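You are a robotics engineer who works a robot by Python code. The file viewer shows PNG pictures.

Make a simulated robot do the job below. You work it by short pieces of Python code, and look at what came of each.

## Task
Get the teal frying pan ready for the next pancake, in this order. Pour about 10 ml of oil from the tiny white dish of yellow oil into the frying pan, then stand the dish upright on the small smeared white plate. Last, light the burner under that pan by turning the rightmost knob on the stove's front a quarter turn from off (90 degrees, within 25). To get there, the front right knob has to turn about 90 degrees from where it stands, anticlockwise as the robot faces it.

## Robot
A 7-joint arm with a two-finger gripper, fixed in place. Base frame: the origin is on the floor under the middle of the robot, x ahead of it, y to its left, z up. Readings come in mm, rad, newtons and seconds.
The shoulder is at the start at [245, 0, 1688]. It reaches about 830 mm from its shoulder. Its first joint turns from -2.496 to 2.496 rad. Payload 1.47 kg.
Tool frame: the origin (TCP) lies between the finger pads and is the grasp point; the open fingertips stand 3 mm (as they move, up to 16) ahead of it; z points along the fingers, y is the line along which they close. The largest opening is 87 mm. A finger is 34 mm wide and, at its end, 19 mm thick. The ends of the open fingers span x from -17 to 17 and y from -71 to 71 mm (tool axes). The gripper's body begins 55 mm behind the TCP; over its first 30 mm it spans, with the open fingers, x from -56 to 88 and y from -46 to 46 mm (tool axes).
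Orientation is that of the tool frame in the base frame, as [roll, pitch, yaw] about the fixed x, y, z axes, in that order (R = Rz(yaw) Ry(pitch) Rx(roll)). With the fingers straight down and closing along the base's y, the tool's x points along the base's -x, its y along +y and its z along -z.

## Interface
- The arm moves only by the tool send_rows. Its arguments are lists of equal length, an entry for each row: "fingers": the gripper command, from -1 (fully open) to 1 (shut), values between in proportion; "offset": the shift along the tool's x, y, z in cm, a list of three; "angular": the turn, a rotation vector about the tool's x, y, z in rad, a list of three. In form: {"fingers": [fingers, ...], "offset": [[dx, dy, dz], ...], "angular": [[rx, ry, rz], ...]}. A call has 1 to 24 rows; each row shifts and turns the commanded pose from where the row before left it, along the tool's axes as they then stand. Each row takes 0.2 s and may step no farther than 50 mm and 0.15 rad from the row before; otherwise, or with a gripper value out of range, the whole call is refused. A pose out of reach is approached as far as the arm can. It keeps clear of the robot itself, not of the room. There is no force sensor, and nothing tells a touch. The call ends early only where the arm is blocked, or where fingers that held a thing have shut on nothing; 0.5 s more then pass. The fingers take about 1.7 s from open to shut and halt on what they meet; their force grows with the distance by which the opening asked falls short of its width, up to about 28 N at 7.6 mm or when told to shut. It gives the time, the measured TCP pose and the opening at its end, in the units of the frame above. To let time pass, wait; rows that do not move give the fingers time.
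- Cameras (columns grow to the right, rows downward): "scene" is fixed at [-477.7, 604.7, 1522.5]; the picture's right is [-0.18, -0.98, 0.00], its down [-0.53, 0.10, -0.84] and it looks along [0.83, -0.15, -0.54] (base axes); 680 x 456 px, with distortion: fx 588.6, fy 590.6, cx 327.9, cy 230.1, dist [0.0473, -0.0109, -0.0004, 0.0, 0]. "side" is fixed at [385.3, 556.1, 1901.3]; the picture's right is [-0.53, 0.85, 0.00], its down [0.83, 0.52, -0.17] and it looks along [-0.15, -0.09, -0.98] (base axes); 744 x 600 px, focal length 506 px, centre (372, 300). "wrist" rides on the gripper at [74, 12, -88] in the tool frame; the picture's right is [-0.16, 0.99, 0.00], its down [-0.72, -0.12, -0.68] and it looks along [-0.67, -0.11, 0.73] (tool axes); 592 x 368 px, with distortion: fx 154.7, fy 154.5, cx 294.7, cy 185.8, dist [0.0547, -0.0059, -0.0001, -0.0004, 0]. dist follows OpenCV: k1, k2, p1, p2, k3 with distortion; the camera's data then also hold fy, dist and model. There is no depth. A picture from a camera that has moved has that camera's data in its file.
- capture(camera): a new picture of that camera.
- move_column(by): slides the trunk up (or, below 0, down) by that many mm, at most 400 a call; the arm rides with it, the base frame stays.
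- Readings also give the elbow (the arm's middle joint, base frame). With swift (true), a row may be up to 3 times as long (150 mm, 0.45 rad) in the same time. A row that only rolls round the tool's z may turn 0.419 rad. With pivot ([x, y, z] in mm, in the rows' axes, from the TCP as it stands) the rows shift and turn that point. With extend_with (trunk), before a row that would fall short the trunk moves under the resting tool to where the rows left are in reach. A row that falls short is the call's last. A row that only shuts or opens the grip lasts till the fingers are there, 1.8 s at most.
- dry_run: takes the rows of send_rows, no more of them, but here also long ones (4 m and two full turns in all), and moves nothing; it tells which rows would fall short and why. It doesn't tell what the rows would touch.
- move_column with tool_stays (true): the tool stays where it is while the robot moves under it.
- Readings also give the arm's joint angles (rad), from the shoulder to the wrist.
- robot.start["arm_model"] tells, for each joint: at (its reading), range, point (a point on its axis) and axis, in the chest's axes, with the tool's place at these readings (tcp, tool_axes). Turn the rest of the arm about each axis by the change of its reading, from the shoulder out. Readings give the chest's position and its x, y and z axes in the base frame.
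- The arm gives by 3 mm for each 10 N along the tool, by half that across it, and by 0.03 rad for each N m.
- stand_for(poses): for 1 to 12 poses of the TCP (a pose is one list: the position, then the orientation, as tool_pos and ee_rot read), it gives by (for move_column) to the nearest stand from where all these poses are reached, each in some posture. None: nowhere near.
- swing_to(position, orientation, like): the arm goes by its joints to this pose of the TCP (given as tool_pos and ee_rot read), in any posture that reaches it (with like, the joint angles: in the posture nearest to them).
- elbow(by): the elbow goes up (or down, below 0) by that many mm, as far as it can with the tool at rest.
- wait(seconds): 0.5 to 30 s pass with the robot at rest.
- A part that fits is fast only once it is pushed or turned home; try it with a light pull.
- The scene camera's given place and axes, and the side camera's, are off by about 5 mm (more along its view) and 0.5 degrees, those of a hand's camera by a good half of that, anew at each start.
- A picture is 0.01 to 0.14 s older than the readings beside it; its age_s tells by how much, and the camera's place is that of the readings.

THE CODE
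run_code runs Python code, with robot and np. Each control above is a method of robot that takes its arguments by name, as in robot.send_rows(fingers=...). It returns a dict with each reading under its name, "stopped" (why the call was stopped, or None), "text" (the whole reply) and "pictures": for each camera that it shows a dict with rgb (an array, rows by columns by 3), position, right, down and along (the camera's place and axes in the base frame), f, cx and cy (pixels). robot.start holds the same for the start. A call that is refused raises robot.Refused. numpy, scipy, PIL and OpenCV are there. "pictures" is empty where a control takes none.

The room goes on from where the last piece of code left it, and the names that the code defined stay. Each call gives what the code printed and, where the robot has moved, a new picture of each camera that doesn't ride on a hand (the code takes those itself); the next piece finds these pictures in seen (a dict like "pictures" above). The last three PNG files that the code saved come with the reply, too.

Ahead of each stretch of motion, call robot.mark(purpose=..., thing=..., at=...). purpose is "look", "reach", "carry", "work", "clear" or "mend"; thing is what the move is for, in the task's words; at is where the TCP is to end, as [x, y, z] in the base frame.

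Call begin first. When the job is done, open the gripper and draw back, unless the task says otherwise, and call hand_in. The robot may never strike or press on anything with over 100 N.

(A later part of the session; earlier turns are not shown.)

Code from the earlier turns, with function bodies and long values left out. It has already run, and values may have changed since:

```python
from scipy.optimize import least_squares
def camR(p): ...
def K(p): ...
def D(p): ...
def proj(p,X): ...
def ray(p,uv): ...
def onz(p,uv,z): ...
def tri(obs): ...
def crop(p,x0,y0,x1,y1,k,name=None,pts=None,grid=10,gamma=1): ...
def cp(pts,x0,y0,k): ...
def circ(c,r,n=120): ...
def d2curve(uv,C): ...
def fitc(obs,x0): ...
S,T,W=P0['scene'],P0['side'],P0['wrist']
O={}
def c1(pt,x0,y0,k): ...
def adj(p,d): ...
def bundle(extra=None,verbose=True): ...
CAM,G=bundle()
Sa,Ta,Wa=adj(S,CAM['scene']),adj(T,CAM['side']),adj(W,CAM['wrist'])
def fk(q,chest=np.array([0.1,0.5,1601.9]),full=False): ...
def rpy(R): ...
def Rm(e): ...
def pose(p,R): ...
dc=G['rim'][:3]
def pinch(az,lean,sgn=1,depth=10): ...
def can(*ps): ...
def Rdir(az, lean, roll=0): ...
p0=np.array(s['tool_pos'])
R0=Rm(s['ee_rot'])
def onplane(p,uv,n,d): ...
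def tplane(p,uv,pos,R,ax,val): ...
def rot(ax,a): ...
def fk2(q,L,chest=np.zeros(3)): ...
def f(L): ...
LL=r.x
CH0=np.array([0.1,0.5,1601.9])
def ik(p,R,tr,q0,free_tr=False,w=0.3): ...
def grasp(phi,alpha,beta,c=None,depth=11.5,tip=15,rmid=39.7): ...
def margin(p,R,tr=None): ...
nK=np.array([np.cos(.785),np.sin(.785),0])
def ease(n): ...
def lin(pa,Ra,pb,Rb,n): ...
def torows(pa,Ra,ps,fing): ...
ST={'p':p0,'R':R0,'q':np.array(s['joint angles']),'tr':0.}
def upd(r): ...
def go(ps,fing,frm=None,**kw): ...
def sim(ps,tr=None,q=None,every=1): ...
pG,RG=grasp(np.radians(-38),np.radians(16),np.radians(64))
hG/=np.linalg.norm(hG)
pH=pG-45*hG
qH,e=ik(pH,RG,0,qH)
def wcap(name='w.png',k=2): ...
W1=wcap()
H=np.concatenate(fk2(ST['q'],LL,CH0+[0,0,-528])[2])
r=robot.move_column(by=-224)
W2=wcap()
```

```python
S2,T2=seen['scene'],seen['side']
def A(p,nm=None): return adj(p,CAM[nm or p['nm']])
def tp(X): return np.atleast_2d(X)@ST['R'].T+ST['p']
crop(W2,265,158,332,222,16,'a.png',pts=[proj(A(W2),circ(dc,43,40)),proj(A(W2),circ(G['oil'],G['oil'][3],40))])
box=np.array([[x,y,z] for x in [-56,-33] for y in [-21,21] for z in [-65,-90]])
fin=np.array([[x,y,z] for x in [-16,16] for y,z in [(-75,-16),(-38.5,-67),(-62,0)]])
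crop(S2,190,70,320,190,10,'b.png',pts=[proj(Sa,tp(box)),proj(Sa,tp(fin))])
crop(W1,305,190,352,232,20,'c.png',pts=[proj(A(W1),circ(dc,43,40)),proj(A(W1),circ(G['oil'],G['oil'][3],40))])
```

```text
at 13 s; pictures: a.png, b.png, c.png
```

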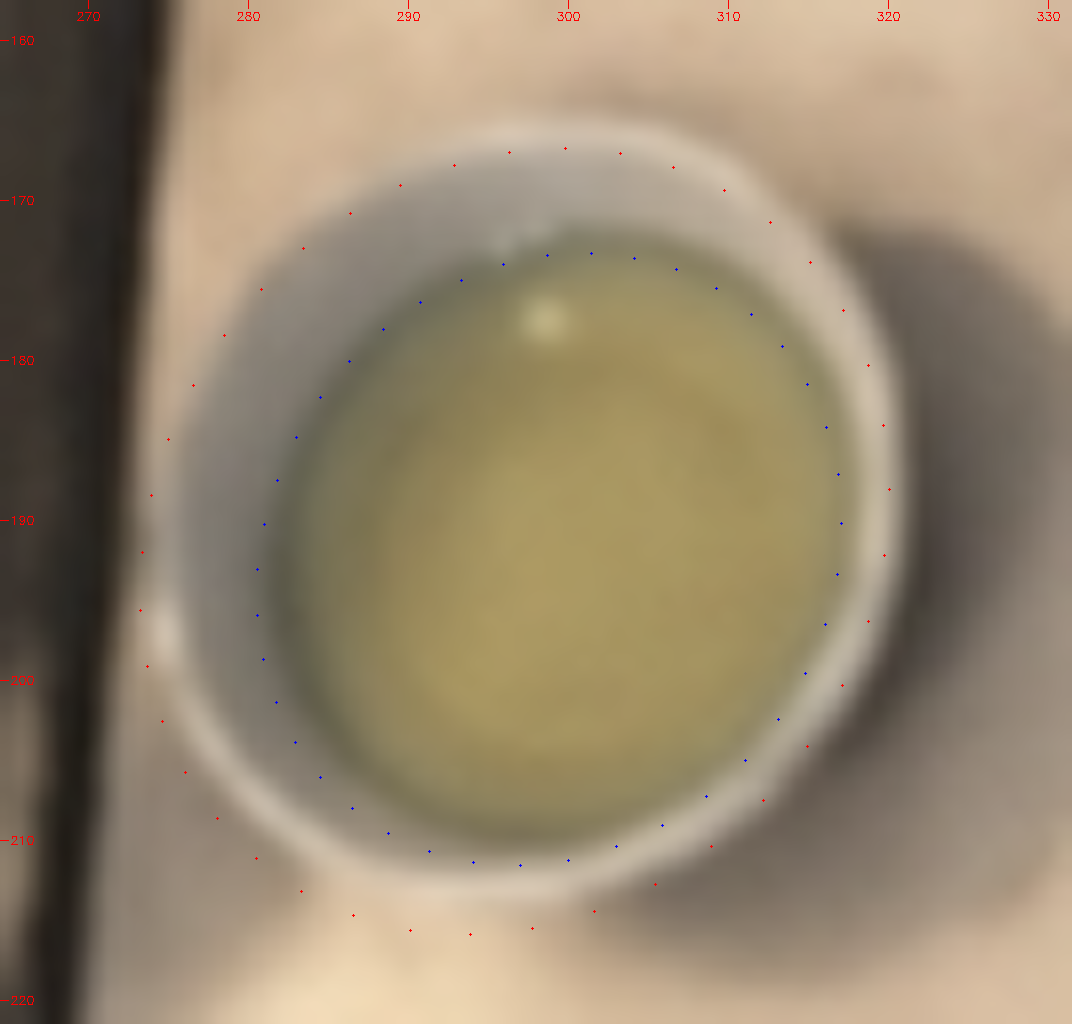

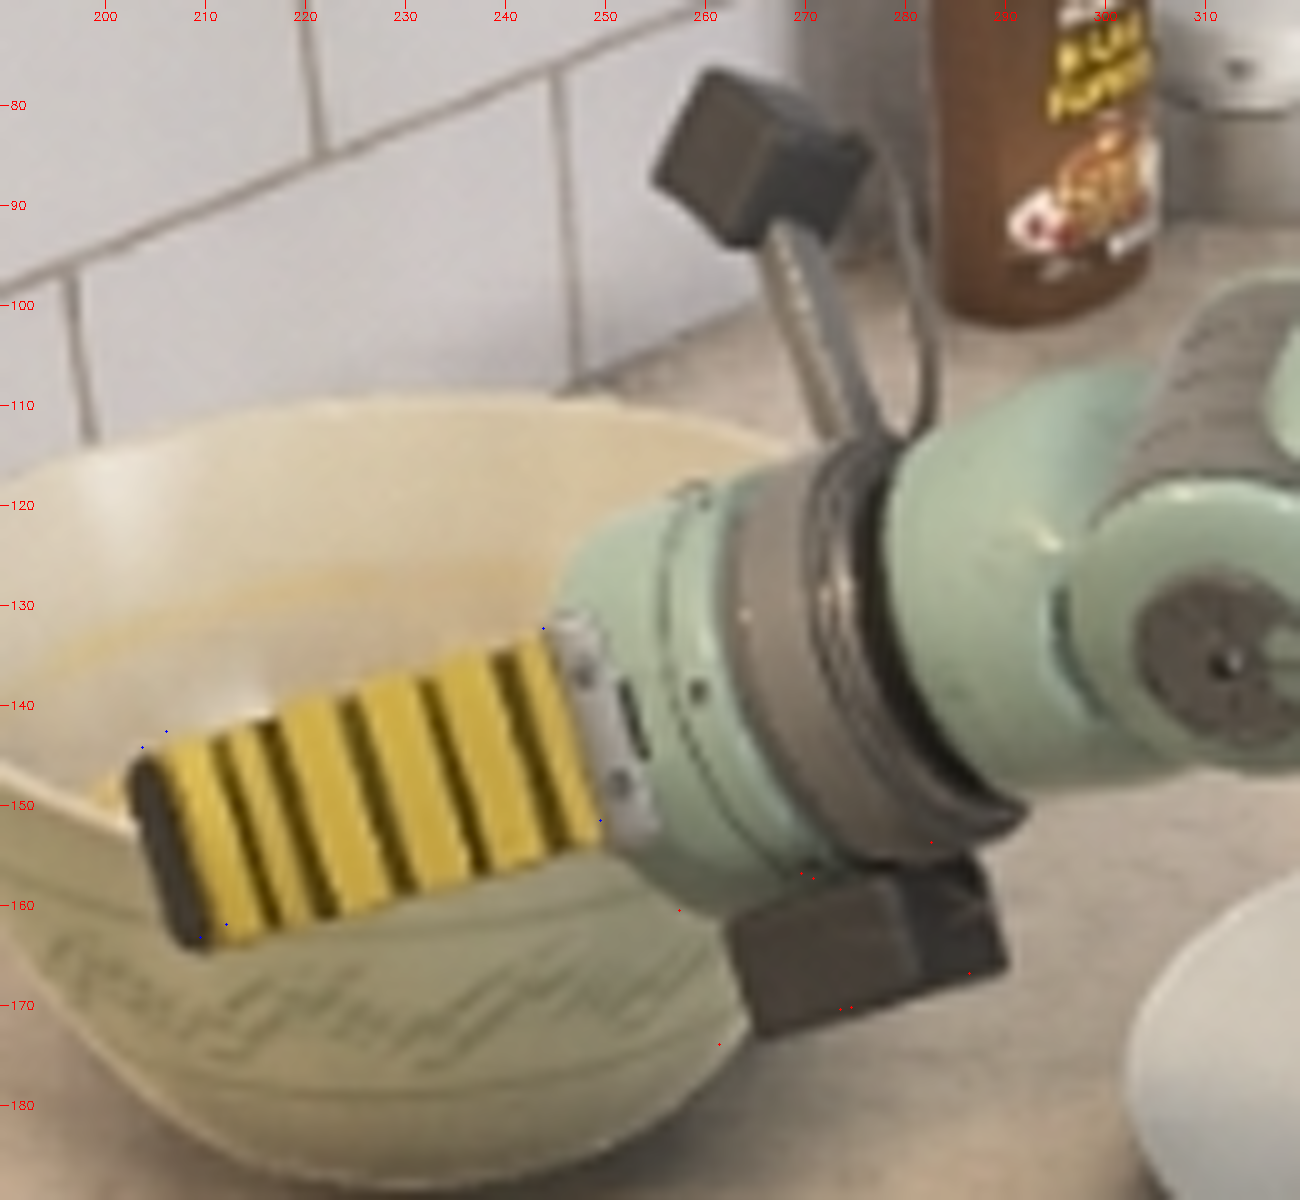

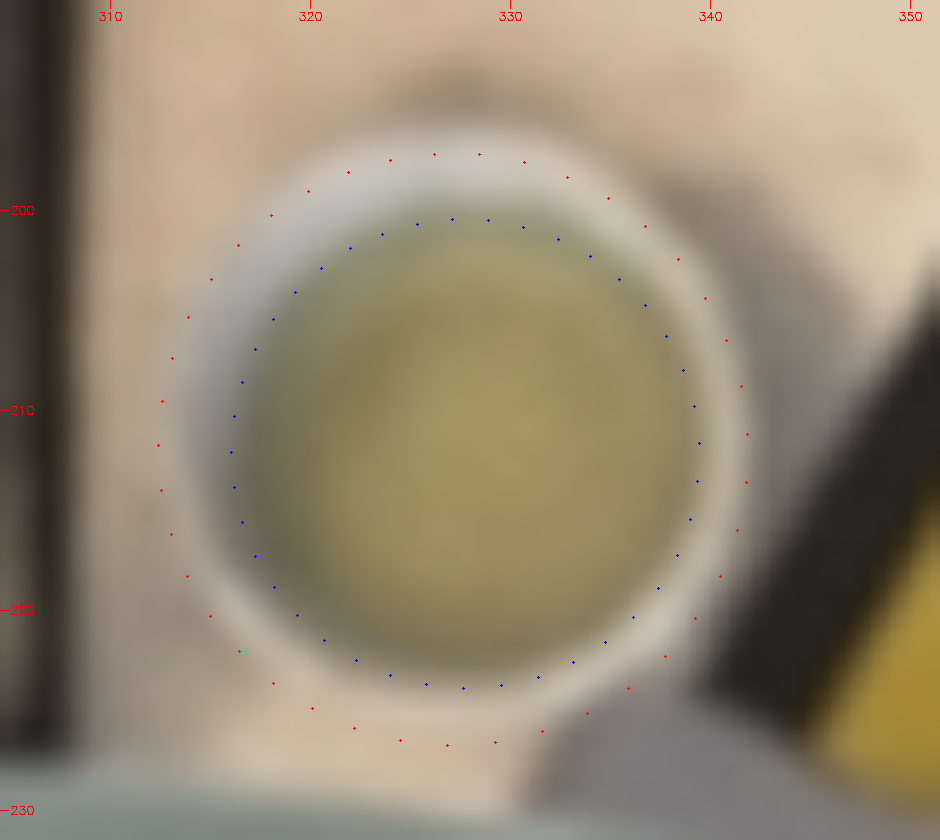

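```python
W1['sg']=.6;W2['sg']=.4;W['sg']=.7
O['rim'][2]=(W,O['rim'][2][1][5:15])
O['rim']+= [(W2,cp([(580,112),(700,135),(800,205),(875,320),(910,480),(885,640),(800,780),(670,865),(520,905),(380,888),(250,815),(170,700),(148,570),(185,400),(260,275),(420,155)],265,158,16))]
O['oil']+= [(W2,cp([(600,226),(710,250),(800,330),(855,440),(858,560),(820,680),(740,775),(630,835),(520,853),(410,830),(320,745),(268,620),(280,480),(340,360),(440,275)],265,158,16)),
 (W1,cp([(470,198),(590,230),(670,315),(705,430),(680,550),(600,640),(470,680),(350,645),(265,560),(235,440),(262,325),(350,235)],305,190,20))]
TPO=[] # (cam, toolpos, toolR, key, sx, sy, uv)
pS,RS=ST['p'].copy(),ST['R'].copy()
TPO+=[(W,p0,R0,'tip',1,1,c1((1383,145),160,130,5)),(W,p0,R0,'tip',1,-1,c1((78,302),160,130,5)),(W,p0,R0,'base',1,1,c1((1290,665),160,130,5)),(W,p0,R0,'base',1,-1,c1((132,725),160,130,5)),
(S,p0,R0,'tip',1,-1,c1((1175,510),395,0,10)),(S,p0,R0,'base',1,-1,c1((995,150),395,0,10)),(S,p0,R0,'tip',-1,1,c1((88,497),395,0,10)),
(T,p0,R0,'tip',1,1,c1((897,838),140,130,7)),(T,p0,R0,'tip',-1,1,c1((803,968),140,130,7)),(T,p0,R0,'base',1,1,c1((676,634),140,130,7)),(T,p0,R0,'base',-1,1,c1((557,797),140,130,7)),
(S,pS,RS,'tip',1,-1,c1((160,752),190,70,10)),(S,pS,RS,'tip',-1,-1,c1((218,950),190,70,10)),(S,pS,RS,'base',1,-1,c1((546,636),190,70,10)),(S,pS,RS,'base',-1,-1,c1((606,843),190,70,10))]
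FG={}
def extra(cam,out):
    res=[]
    for key in ['tip','base']:
        ob=[o for o in TPO if o[3]==key];Aa=np.zeros((3,3));b=np.zeros(3);cs=[]
        for p,pp,RR,_,sx,sy,uv in ob:
            c=adj(p,cam[p['nm']]);cs.append(c);d=ray(c,uv)[0];M=(np.eye(3)-np.outer(d,d));B=RR@np.diag([sx,sy,1.]);Aa+=B.T@M@B;b+=B.T@M@(c['position']-pp)
        X=np.linalg.solve(Aa,b);FG[key]=X
        for c,(p,pp,RR,_,sx,sy,uv) in zip(cs,ob): res.append((proj(c,pp+RR@(X*[sx,sy,1]))[0]-uv)/.8)
    FG['res']=np.round(np.array(res)*.8,1).tolist();return np.concatenate(res)
CAM,G=bundle(extra);print(FG)
```

```text
rim scene [457.1 668.8 946.5  42.7] 0.15
rim side [457.1 668.8 946.5  42.7] 0.17
rim wrist [457.1 668.8 946.5  42.7] 0.61
rim wrist [457.1 668.8 946.5  42.7] 0.38
oil scene [456.9 669.4 933.8  34.9] 0.14
oil side [456.9 669.4 933.8  34.9] 0.19
oil wrist [456.9 669.4 933.8  34.9] 0.23
oil wrist [456.9 669.4 933.8  34.9] 0.2
oil wrist [456.9 669.4 933.8  34.9] 0.25
pan scene [174.2 683.3 999.7 110.2] 0.38
pan side [174.2 683.3 999.7 110.2] 0.31
plate scene [364.9 479.1 937.5  99.8] 0.24
plate side [364.9 479.1 937.5  99.8] 0.29
plate wrist [364.9 479.1 937.5  99.8] 0.91
big scene [580.7 327.6 943.2 134.4] 0.38
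big side [580.7 327.6 943.2 134.4] 0.61
big wrist [580.7 327.6 943.2 134.4] 0.37
d1 [317.5 466.3 923.8] [array([0.1, 0. ]), array([-0.1,  0.1]), array([ 0.3, -0. ])]
d2 [314.9 438.5 926.1] [array([0.1, 0. ]), array([-0. ,  0.1]), array([ 0.1, -0.1])]
d3 [319.8 532.  926.6] [array([ 0.1, -0. ]), array([-0.1,  0.2]), array([ 0. , -0.3])]
d4 [359.7 555.  927.5] [array([0.2, 0.1]), array([0.2, 0. ]), array([0.1, 0.3])]
d5 [365.7 507.  922.9] [array([ 0.4, -0.1]), array([0.8, 0.2]), array([-0.3,  0.3])]
spot [775.7 341.1 918.7] [array([0.2, 0.1]), array([0.2, 0.1]), array([-0.1,  0.7])]
cup [820.  207.4 968.1] [array([-0.1,  0.2]), array([-0.1, -0.1]), array([0.1, 0.6])]
fork [618.6 116.7 922.2] [array([-0.2,  0.1]), array([-0.2, -0.2]), array([0.2, 0.1])]
riv1 [263.9 727.5 980.9] [array([0.3, 0. ]), array([0.3, 0.2])]
riv2 [274.1 685.7 982.1] [array([0.2, 0. ]), array([0.2, 0.1])]
edge [  0.78638262 488.48376898 919.85716365] {'scene': array([ 0.4734, -0.6115,  7.5765,  0.0071,  0.0006,  0.0023]), 'side': array([-2.0424,  2.4228, -3.2699, -0.0005,  0.0023,  0.0022]), 'wrist': array([-3.172 ,  1.5358,  0.7292,  0.0033, -0.0002,  0.0042])}
{'tip': array([ 15.59383747,  75.10693539, -17.40575647]), 'base': array([ 17.28609663,  38.72414392, -68.57484333]), 'res': [[0.4, -0.3], [0.7, -0.2], [-0.0, -0.1], [-0.3, 1.0], [0.6, -0.6], [0.3, 0.7], [0.4, -0.3], [0.5, -1.2], [-0.2, 0.1], [-0.5, 1.0], [0.0, -0.5], [-0.8, 0.2], [-0.4, 0.4], [-0.6, -0.2], [-0.4, -0.1]]}
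at 13 s; pictures: none, as the robot has not moved
```

```python
Sa,Ta=A(S),A(T);dc=G['rim'][:3]
pG,RG=grasp(np.radians(-38),np.radians(16),np.radians(64));print(pG,margin(pG,RG,ST['tr'])[0])
pA=pG+[0,0,30]-4*hG
ps=lin(ST['p'],ST['R'],pA,RG,12);fing=np.r_[np.linspace(-.7,.55,7),[.55]*5]
d=robot.dry_run(**torows(ST['p'],ST['R'],ps+[(pG,RG),(pG+3*hG,RG),(pG+6*hG,RG)],.55));print(d['text'])
r=go(ps,fing)
W3=wcap()
crop(W3,215,110,365,245,8,'a.png',pts=[proj(A(W3),circ(dc,42.7,60)),proj(A(W3),circ(G['oil'],G['oil'][3],60))])
```

```text
[492.53208952 645.31050823 955.99869831] 6.246816813385237
every row is in reach
None t 15.4 [490.5, 640.8, 986.9] [-2.561, -1.041, 0.389] w 21.7 [-1.101, 0.529, -0.122, 0.079, -0.386, -0.272, -2.424] elbow [355.3, 325.5, 1036.9] tr -526.5
err [-0.6 -0.8  0.9] [-0.01  0.13 -0.17]
at 15 s; pictures: scene, side, w.png, a.png
```

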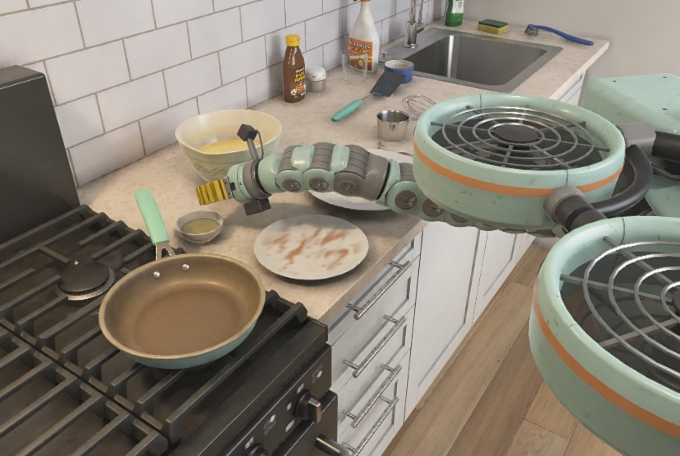

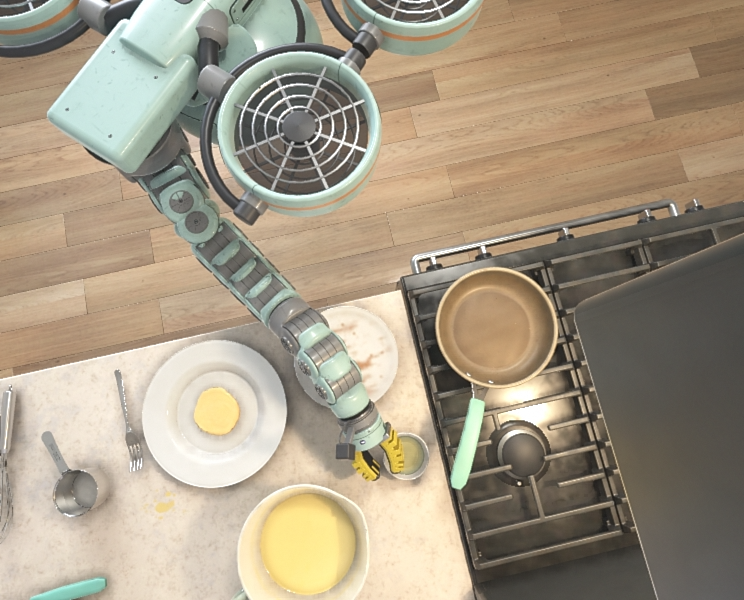

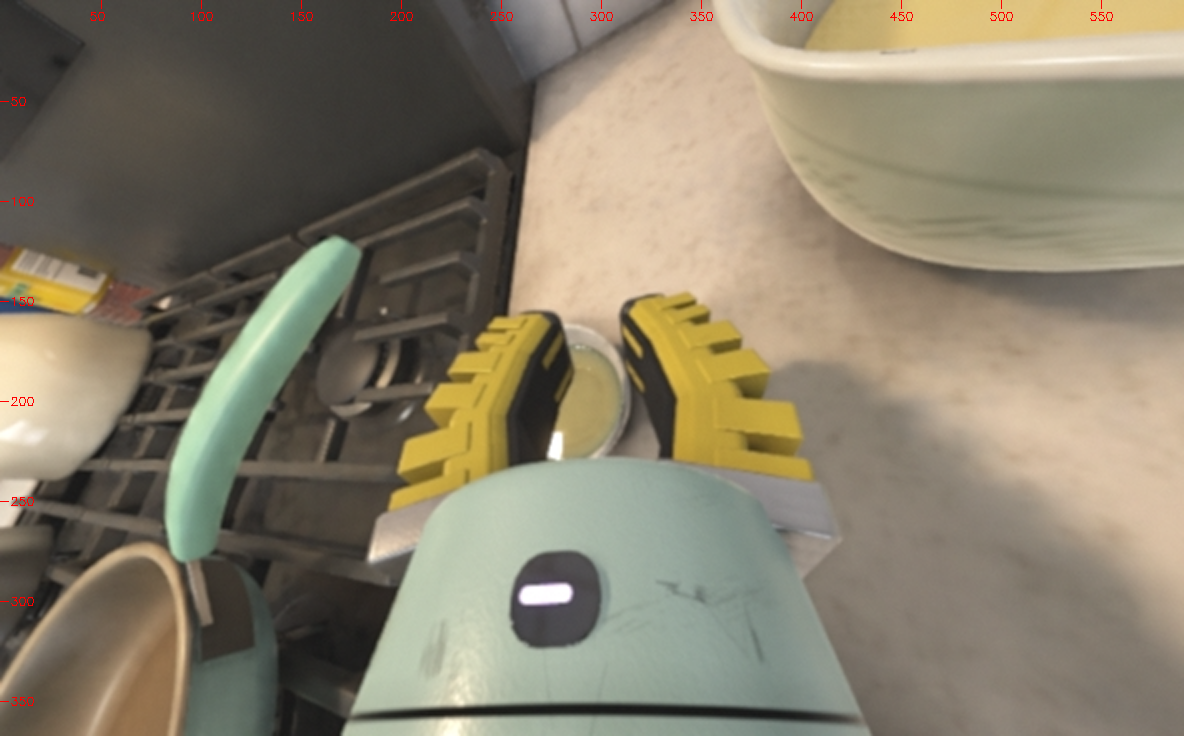

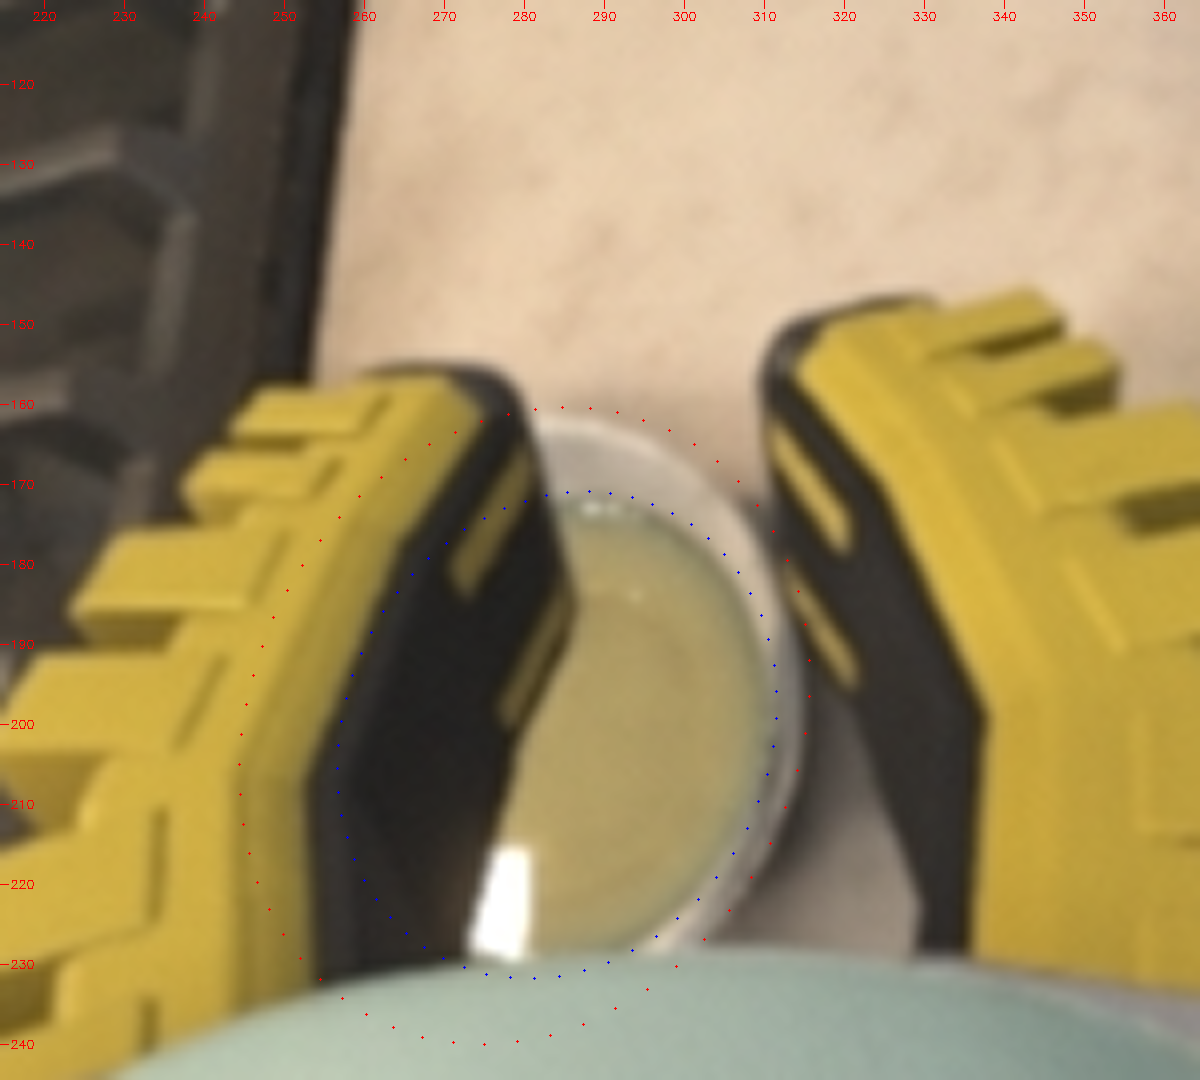

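```python
S3,T3=seen['scene'],seen['side'];W3['sg']=.4
O['rim']+= [(W3,cp([(545,411),(600,417),(660,438),(715,480),(762,540),(792,615),(803,700),(793,780),(762,850),(715,915)],215,110,8))]
O['oil']+= [(W3,cp([(560,502),(620,503),(680,532),(730,590),(760,660),(766,730),(750,810),(710,880),(655,935)],215,110,8))]
CAM,G=bundle(extra);print(FG);Sa,Ta=A(S),A(T)
print('right',tplane(A(W3),cp([(970,955),(987,715),(885,490),(795,372),(825,320),(930,296),(1030,287)],215,110,8),ST['p'],ST['R'],0,16))
print('left',tplane(A(W3),cp([(315,985),(305,770),(398,545),(480,413),(447,378),(365,372),(255,390)],215,110,8),ST['p'],ST['R'],0,16))
fin=np.array([[x,-15,z] for x in [-16,16] for z in [0,5,10,15]])
crop(S3,165,160,280,250,12,'a.png',pts=[proj(Sa,tp(fin))])
crop(T3,335,410,440,495,12,'b.png')
crop(W3,245,140,345,235,12,'c.png',gamma=.55)
```

```text
rim scene [456.2 668.3 947.3  42.5] 0.14
rim side [456.2 668.3 947.3  42.5] 0.15
rim wrist [456.2 668.3 947.3  42.5] 0.6
rim wrist [456.2 668.3 947.3  42.5] 0.55
rim wrist [456.2 668.3 947.3  42.5] 0.52
oil scene [456.  668.8 934.8  34.6] 0.09
oil side [456.  668.8 934.8  34.6] 0.19
oil wrist [456.  668.8 934.8  34.6] 0.32
oil wrist [456.  668.8 934.8  34.6] 0.37
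oil wrist [456.  668.8 934.8  34.6] 0.28
oil wrist [456.  668.8 934.8  34.6] 0.48
pan scene [ 173.8  682.8 1000.3  110.1] 0.37
pan side [ 173.8  682.8 1000.3  110.1] 0.3
plate scene [364.4 478.7 938.3  99.8] 0.24
plate side [364.4 478.7 938.3  99.8] 0.3
plate wrist [364.4 478.7 938.3  99.8] 0.91
big scene [580.  327.4 944.2 134.4] 0.39
big side [580.  327.4 944.2 134.4] 0.63
big wrist [580.  327.4 944.2 134.4] 0.38
d1 [316.9 465.9 924.6] [array([0.1, 0. ]), array([-0.1,  0.1]), array([ 0.3, -0.1])]
d2 [314.3 438.1 927. ] [array([ 0.1, -0. ]), array([-0. ,  0.1]), array([ 0.1, -0.1])]
d3 [319.3 531.5 927.4] [array([ 0.1, -0. ]), array([-0.1,  0.2]), array([ 0. , -0.4])]
d4 [359.1 554.5 928.3] [array([0.2, 0. ]), array([0.2, 0.1]), array([0.1, 0.2])]
d5 [365.1 506.6 923.7] [array([ 0.4, -0.1]), array([0.8, 0.2]), array([-0.3,  0.2])]
spot [774.6 340.9 919.9] [array([0.2, 0.1]), array([0.1, 0.1]), array([-0. ,  0.5])]
cup [819.1 207.4 969.3] [array([-0.2,  0.2]), array([-0.1, -0.1]), array([0.2, 0.5])]
fork [618.  116.5 923.3] [array([-0.2,  0.1]), array([-0.2, -0.2]), array([0.3, 0. ])]
riv1 [263.4 727.  981.5] [array([0.3, 0. ]), array([0.4, 0.2])]
riv2 [273.5 685.2 982.7] [array([0.2, 0. ]), array([0.2, 0.1])]
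edge [  0.78668751 487.82816455 920.87948747] {'scene': array([ 0.6809, -0.8326,  7.2325,  0.0069,  0.0004,  0.003 ]), 'side': array([-0.2424,  4.2194, -3.2243, -0.0031,  0.0042,  0.0023]), 'wrist': array([-2.9563,  1.53  , -0.628 ,  0.0043,  0.0014,  0.0048])}
{'tip': array([ 15.68749305,  75.48087297, -18.02441095]), 'base': array([ 17.25431353,  39.32633405, -69.30641433]), 'res': [[-0.2, 0.4], [1.2, 0.1], [0.1, 0.0], [-0.7, 0.9], [0.4, -0.7], [0.0, 0.7], [0.4, -0.2], [0.4, -1.0], [-0.6, 0.3], [-0.7, 0.9], [0.3, -0.5], [-1.0, 0.1], [-0.6, 0.3], [-0.6, -0.1], [-0.4, 0.0]]}
right [[ 16.   14.9 -56. ]
 [ 16.   18.7 -40.7]
 [ 16.   15.9 -18.9]
 [ 16.   10.9  -2.2]
 [ 16.   14.1   5.2]
 [ 16.   23.1   6.7]
 [ 16.   31.2   5.9]]
left [[ 16.  -18.8 -54.7]
 [ 16.  -22.6 -39.7]
 [ 16.  -20.  -18.5]
 [ 16.  -15.4  -2.1]
 [ 16.  -19.    4.1]
 [ 16.  -26.9   6.9]
 [ 16.  -37.    6.3]]
at 15 s; pictures: a.png, b.png, c.png
```

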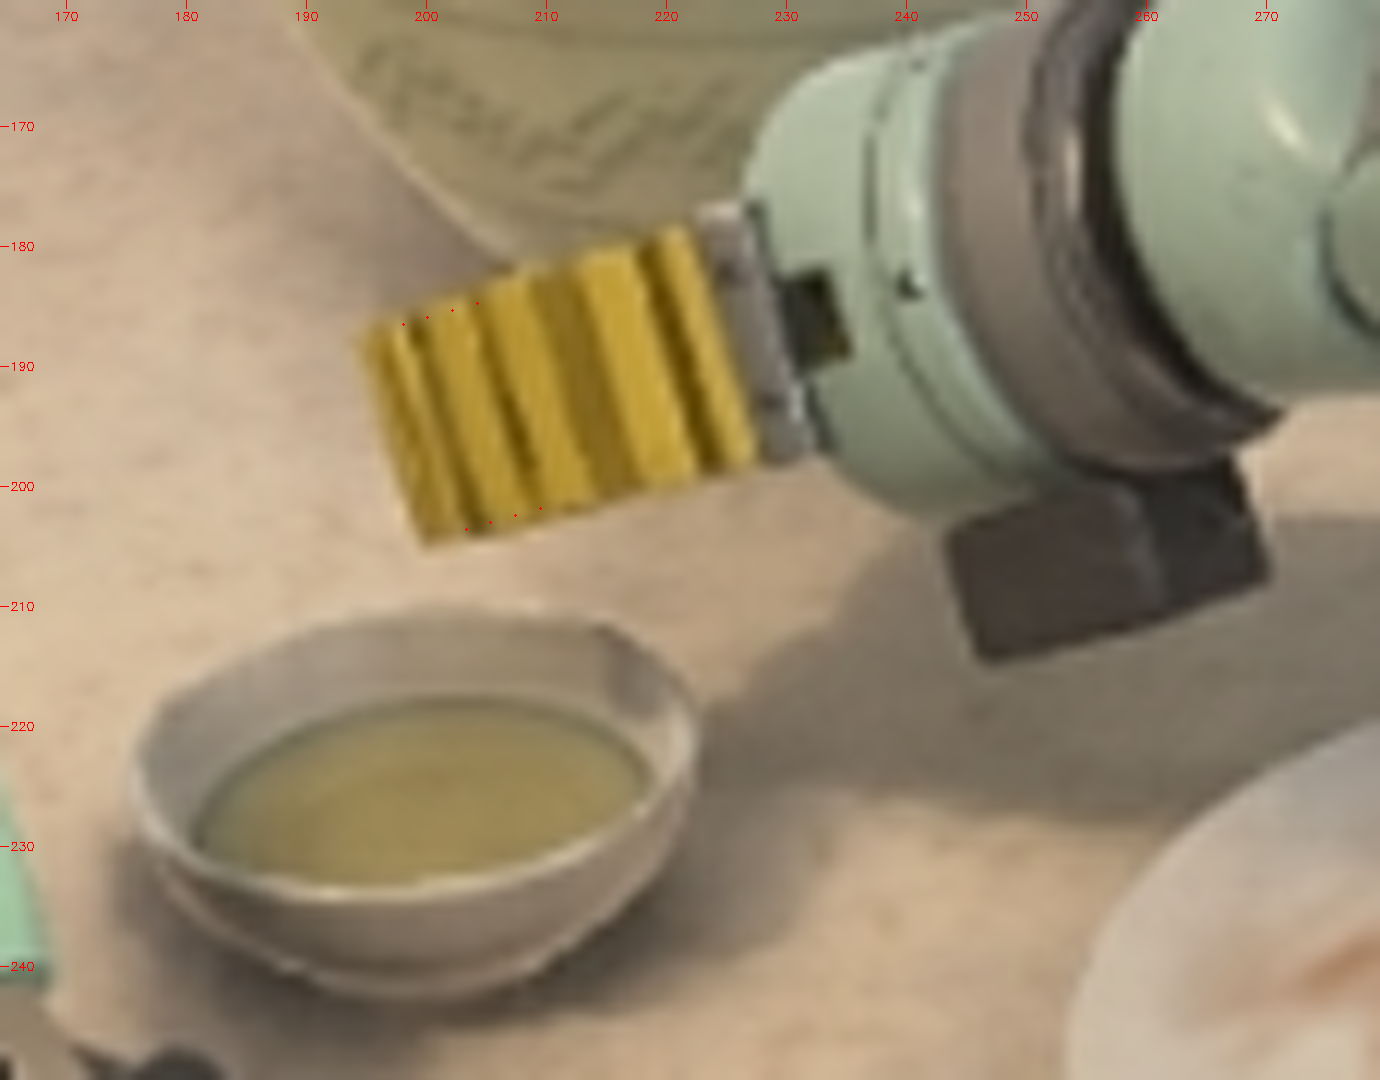

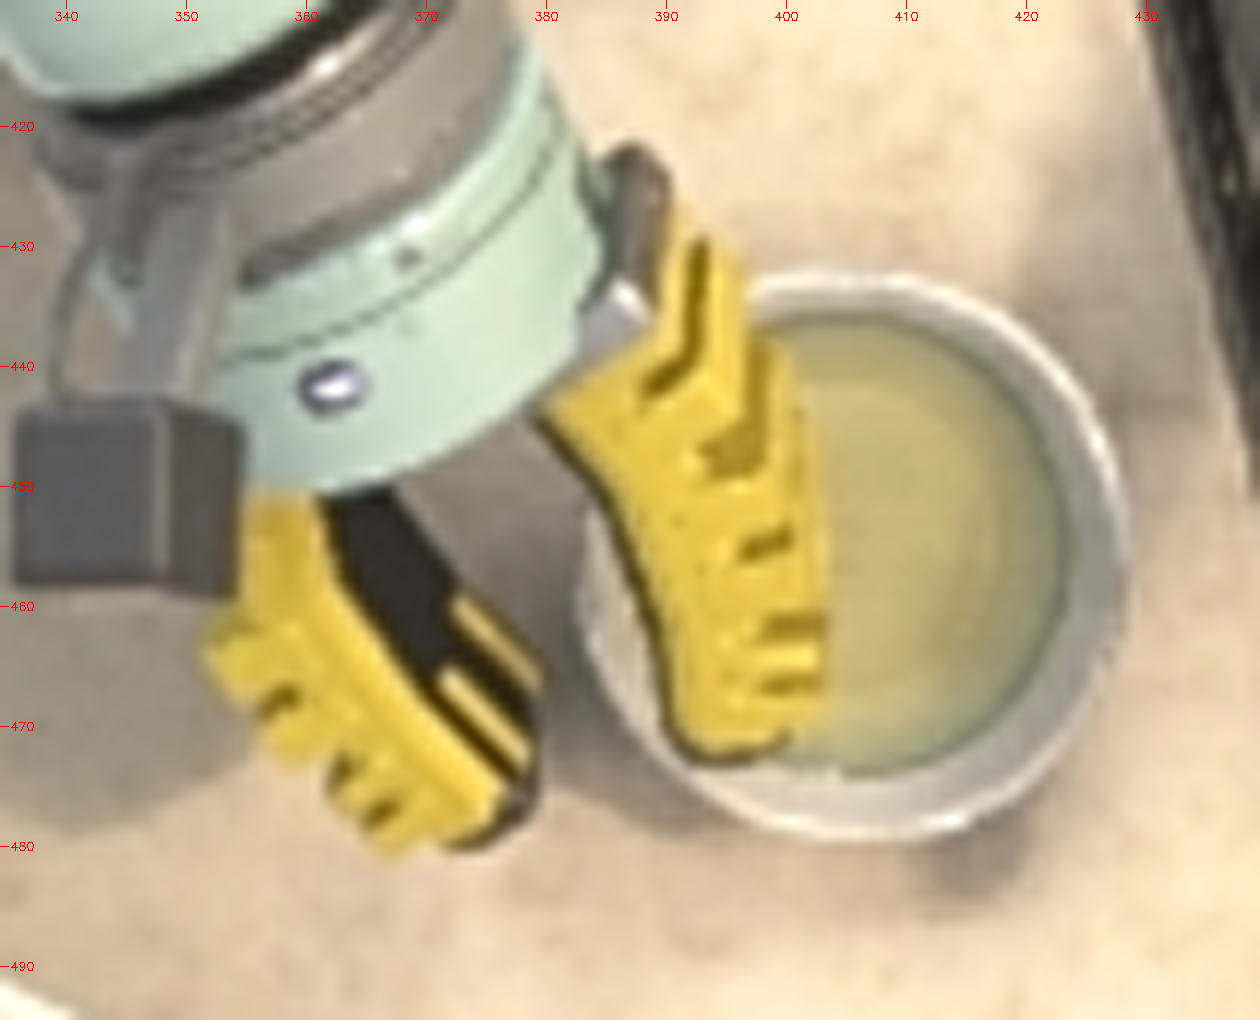

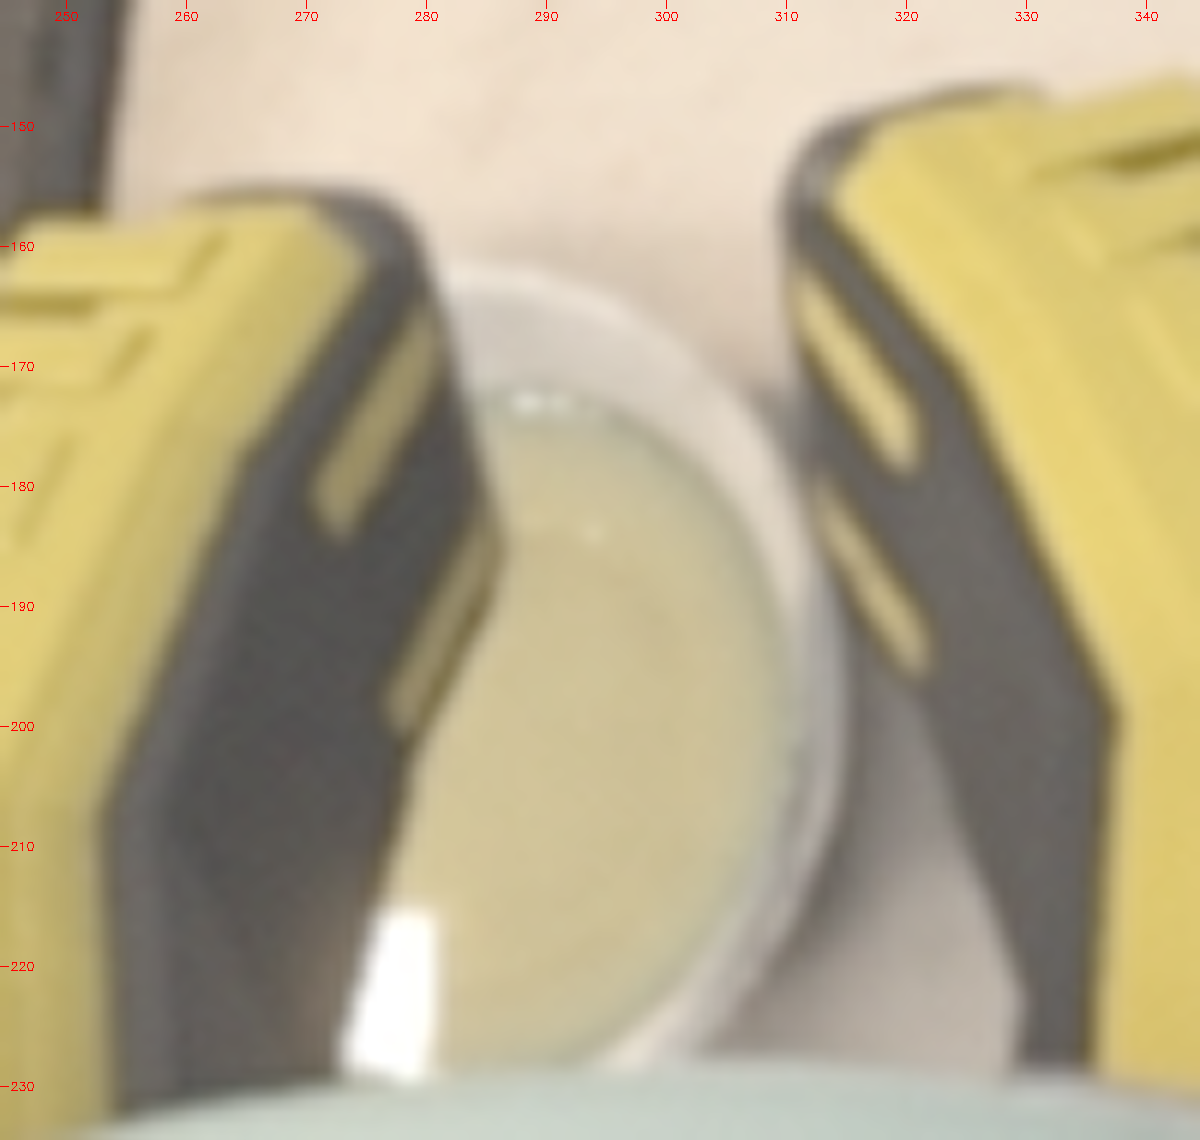

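```python
for a,b in [((795,372),(505,795)),((480,413),(678,722)),((987,715),(335,575)),((305,770),(612,495))]:
    X,e=tri([(A(W3),c1(a,215,110,8)),(Ta,c1(b,335,410,12))]);print(((X-ST['p'])@ST['R']).round(1),e, tplane(Ta,c1(b,335,410,12),ST['p'],ST['R'],0,15),tplane(W3,c1(a,215,110,8),ST['p'],ST['R'],0,15),tplane(A(W3),c1(a,215,110,8),ST['p'],ST['R'],0,15))
print('lower corner, scene',tplane(Sa,cp([(425,550),(357,335)],165,160,12),ST['p'],ST['R'],1,-33))
print('box, scene',tplane(Sa,cp([(980,665),(1165,610)],165,160,12),ST['p'],ST['R'],1,-17))
print('pad lower end',tplane(A(W3),cp([(505,550)],245,140,12),ST['p'],ST['R'],0,-15))
# dish from the last wrist picture alone, height fixed
for cam in [W3,A(W3)]:
    f=lambda x:np.r_[d2curve(O['rim'][-1][1],proj(cam,circ([x[0],x[1],947.3],42.5))),d2curve(O['oil'][-1][1],proj(cam,circ([x[0],x[1],934.8],34.7)))]
    r=least_squares(f,dc[:2]);print(r.x,np.std(r.fun))
dc=G['rim'][:3].copy()
def grasp2(phi,alpha,beta,depth=10.,rmid=41.0):
    p,R=grasp(phi,alpha,beta);u=np.array([np.cos(phi),np.sin(phi),0])
    l=depth/R[2,0];mid=dc+(rmid-depth/2*np.tan(alpha))*u-[0,0,depth/2]
    return mid-R@np.array([-15+l/2,0,1.]),R
pG,RG=grasp2(np.radians(-38),np.radians(18),np.radians(64));print(pG,margin(pG,RG,ST['tr'])[0])
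box=np.array([[-56,y,z] for y in [-19,19] for z in [-72,-103]]+[[-17,-8,6],[-17,-20,13],[-17,-15,5],[-17,35,7],[-17,27,14]])
X=box@RG.T+pG;print(np.c_[box,X,np.linalg.norm(X[:,:2]-G['plate'][:2],axis=1),np.linalg.norm(X[:,:2]-dc[:2],axis=1)].round(1))
```

```text
[13.2 11.9  3.4] [array([ 1.1, -1.1]), array([ 0.4, -0.5])] [[15.  12.2  2.8]] [[15.  14.3  1.9]] [[15.  11.  -0.6]]
[ 14.5 -16.    0.4] [array([ 0. , -0.1]), array([ 0., -0.])] [[ 15.  -16.1   0.1]] [[ 15.  -12.7   2.2]] [[ 15.  -15.8  -0.5]]
[ 15.9  18.7 -40.6] [array([ 0. , -0.1]), array([ 0., -0.])] [[ 15.   19.2 -40. ]] [[ 15.   22.1 -37.9]] [[ 15.   18.9 -39.9]]
[ 15.  -23.2 -38.5] [array([ 0.1, -0.5]), array([-0. , -0.1])] [[ 15.  -23.1 -38.2]] [[ 15.  -20.3 -36.5]] [[ 15.  -23.2 -38.8]]
lower corner, scene [[-17.  -33.    8.4]
 [ 16.1 -33.    8.7]]
box, scene [[ -54.5  -17.   -71.6]
 [ -53.2  -17.  -105.9]]
pad lower end [[-15.  -13.6   6.8]]
[459.32853825 667.84833784] 0.4259996265524885
[455.61979004 668.5411811 ] 0.432012797672022
[491.25671336 644.90206845 950.55280392] 8.048757136635373
[[ -56.   -19.   -72.   417.5  589.3  938.6  122.7   88. ]
 [ -56.   -19.  -103.   403.6  564.7  951.5   94.6  116.2]
 [ -56.    19.   -72.   446.   567.   926.8  120.2  101.8]
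 [ -56.    19.  -103.   432.1  542.5  939.8   93.1  128.2]
 [ -17.    -8.     6.   479.6  651.4  936.   207.6   28.9]
 [ -17.   -20.    13.   473.8  663.9  936.8  215.1   18.1]
 [ -17.   -15.     5.   473.9  654.7  938.6  207.3   22.4]
 [ -17.    35.     7.   512.3  627.   922.3  209.5   69.7]
 [ -17.    27.    14.   509.4  637.2  921.8  214.9   61.7]]
at 15 s; pictures: none, as the robot has not moved
```

```python
bx=np.array([[-55.5,y,z] for y in np.linspace(-19,19,5) for z in np.linspace(-71,-106,15)]);fg=np.array([[-17,32,8],[-17,25,14.]])
def clr(p,R):
    X=bx@R.T+p;rr=np.linalg.norm(X[:,:2]-G['plate'][:2],axis=1)
    d=np.hypot(np.maximum(rr-100,0),np.maximum(X[:,2]-938.3,0)).min()
    return round(d,1),round(X[:,2].min()-920.5,1),round((fg@R.T+p)[:,2].min()-920.5,1)
for beta in [58,60,62,64]:
    for phi in [-38,-34,-30,-27]:
        p,R=grasp2(np.radians(phi),np.radians(16.5),np.radians(beta),depth=9.5);p=p+2*R[:,1]
        print(beta,phi,p.round(1),round(margin(p,R,ST['tr'])[0],1),clr(p,R))
```

```text
58 -38 [493.2 644.5 950. ] -1.2 (np.float64(8.9), np.float64(15.0), np.float64(1.4))
58 -34 [494.8 647.1 950. ] -2.8 (np.float64(12.2), np.float64(15.0), np.float64(1.4))
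58 -30 [496.2 649.9 950. ] -5.6 (np.float64(16.2), np.float64(15.0), np.float64(1.4))
58 -27 [497.1 652.  950. ] -8.5 (np.float64(19.1), np.float64(15.0), np.float64(1.4))
60 -38 [493.1 644.3 950.2] 2.1 (np.float64(5.8), np.float64(12.2), np.float64(1.8))
60 -34 [494.7 646.9 950.2] 0.8 (np.float64(8.9), np.float64(12.2), np.float64(1.8))
60 -30 [496.1 649.6 950.2] -1.8 (np.float64(12.7), np.float64(12.2), np.float64(1.8))
60 -27 [497.1 651.8 950.2] -4.6 (np.float64(15.6), np.float64(12.2), np.float64(1.8))
62 -38 [493.  644.  950.4] 5.1 (np.float64(2.9), np.float64(9.5), np.float64(2.1))
62 -34 [494.7 646.7 950.4] 4.0 (np.float64(5.5), np.float64(9.5), np.float64(2.1))
62 -30 [496.1 649.4 950.4] 1.7 (np.float64(9.1), np.float64(9.5), np.float64(2.1))
62 -27 [497.  651.5 950.4] -0.9 (np.float64(12.0), np.float64(9.5), np.float64(2.1))
64 -38 [492.9 643.8 950.6] 7.8 (np.float64(0.0), np.float64(6.7), np.float64(2.5))
64 -34 [494.6 646.4 950.6] 7.0 (np.float64(2.1), np.float64(6.7), np.float64(2.5))
64 -30 [496.  649.1 950.6] 4.9 (np.float64(5.8), np.float64(6.7), np.float64(2.5))
64 -27 [496.9 651.2 950.6] 2.5 (np.float64(8.6), np.float64(6.7), np.float64(2.5))
at 15 s; pictures: none, as the robot has not moved
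```

```python
PHI=np.radians(-33)
pG,RG=grasp2(PHI,np.radians(16.5),np.radians(63),depth=9.5);pG=pG+2*RG[:,1];print(pG,clr(pG,RG))
ps=lin(ST['p'],ST['R'],pG,RG,7)
print(robot.dry_run(**torows(ST['p'],ST['R'],ps,.55))['text'])
r=go(ps,.55)
W4=wcap(None)
crop(W4,205,110,365,245,8,'a.png',pts=[proj(A(W4),circ(dc,42.5,60)),proj(A(W4),circ(G['oil'],G['oil'][3],60))],gamma=.7)
def cap(c):
    p=robot.capture(camera=c)['pictures'][c];p['nm']=c;return p
S4,T4=cap('scene'),cap('side')
crop(S4,165,170,280,260,12,'b.png')
crop(T4,335,410,440,495,12,'c.png')
```

```text
[494.9768737  647.20673451 950.49581312] (np.float64(4.6), np.float64(8.1), np.float64(2.3))
every row is in reach
None t 17.2 [495.2, 646.4, 948.6] [-2.565, -1.029, 0.493] w 21.7 [-1.028, 0.536, -0.138, 0.026, -0.251, -0.202, -2.538] elbow [372.7, 321.4, 1030.3] tr -527.8
err [ 0.2 -0.8 -1.9] [ 0.09 -0.26  0.31]
at 17 s; pictures: scene, side, a.png, b.png, c.png
```

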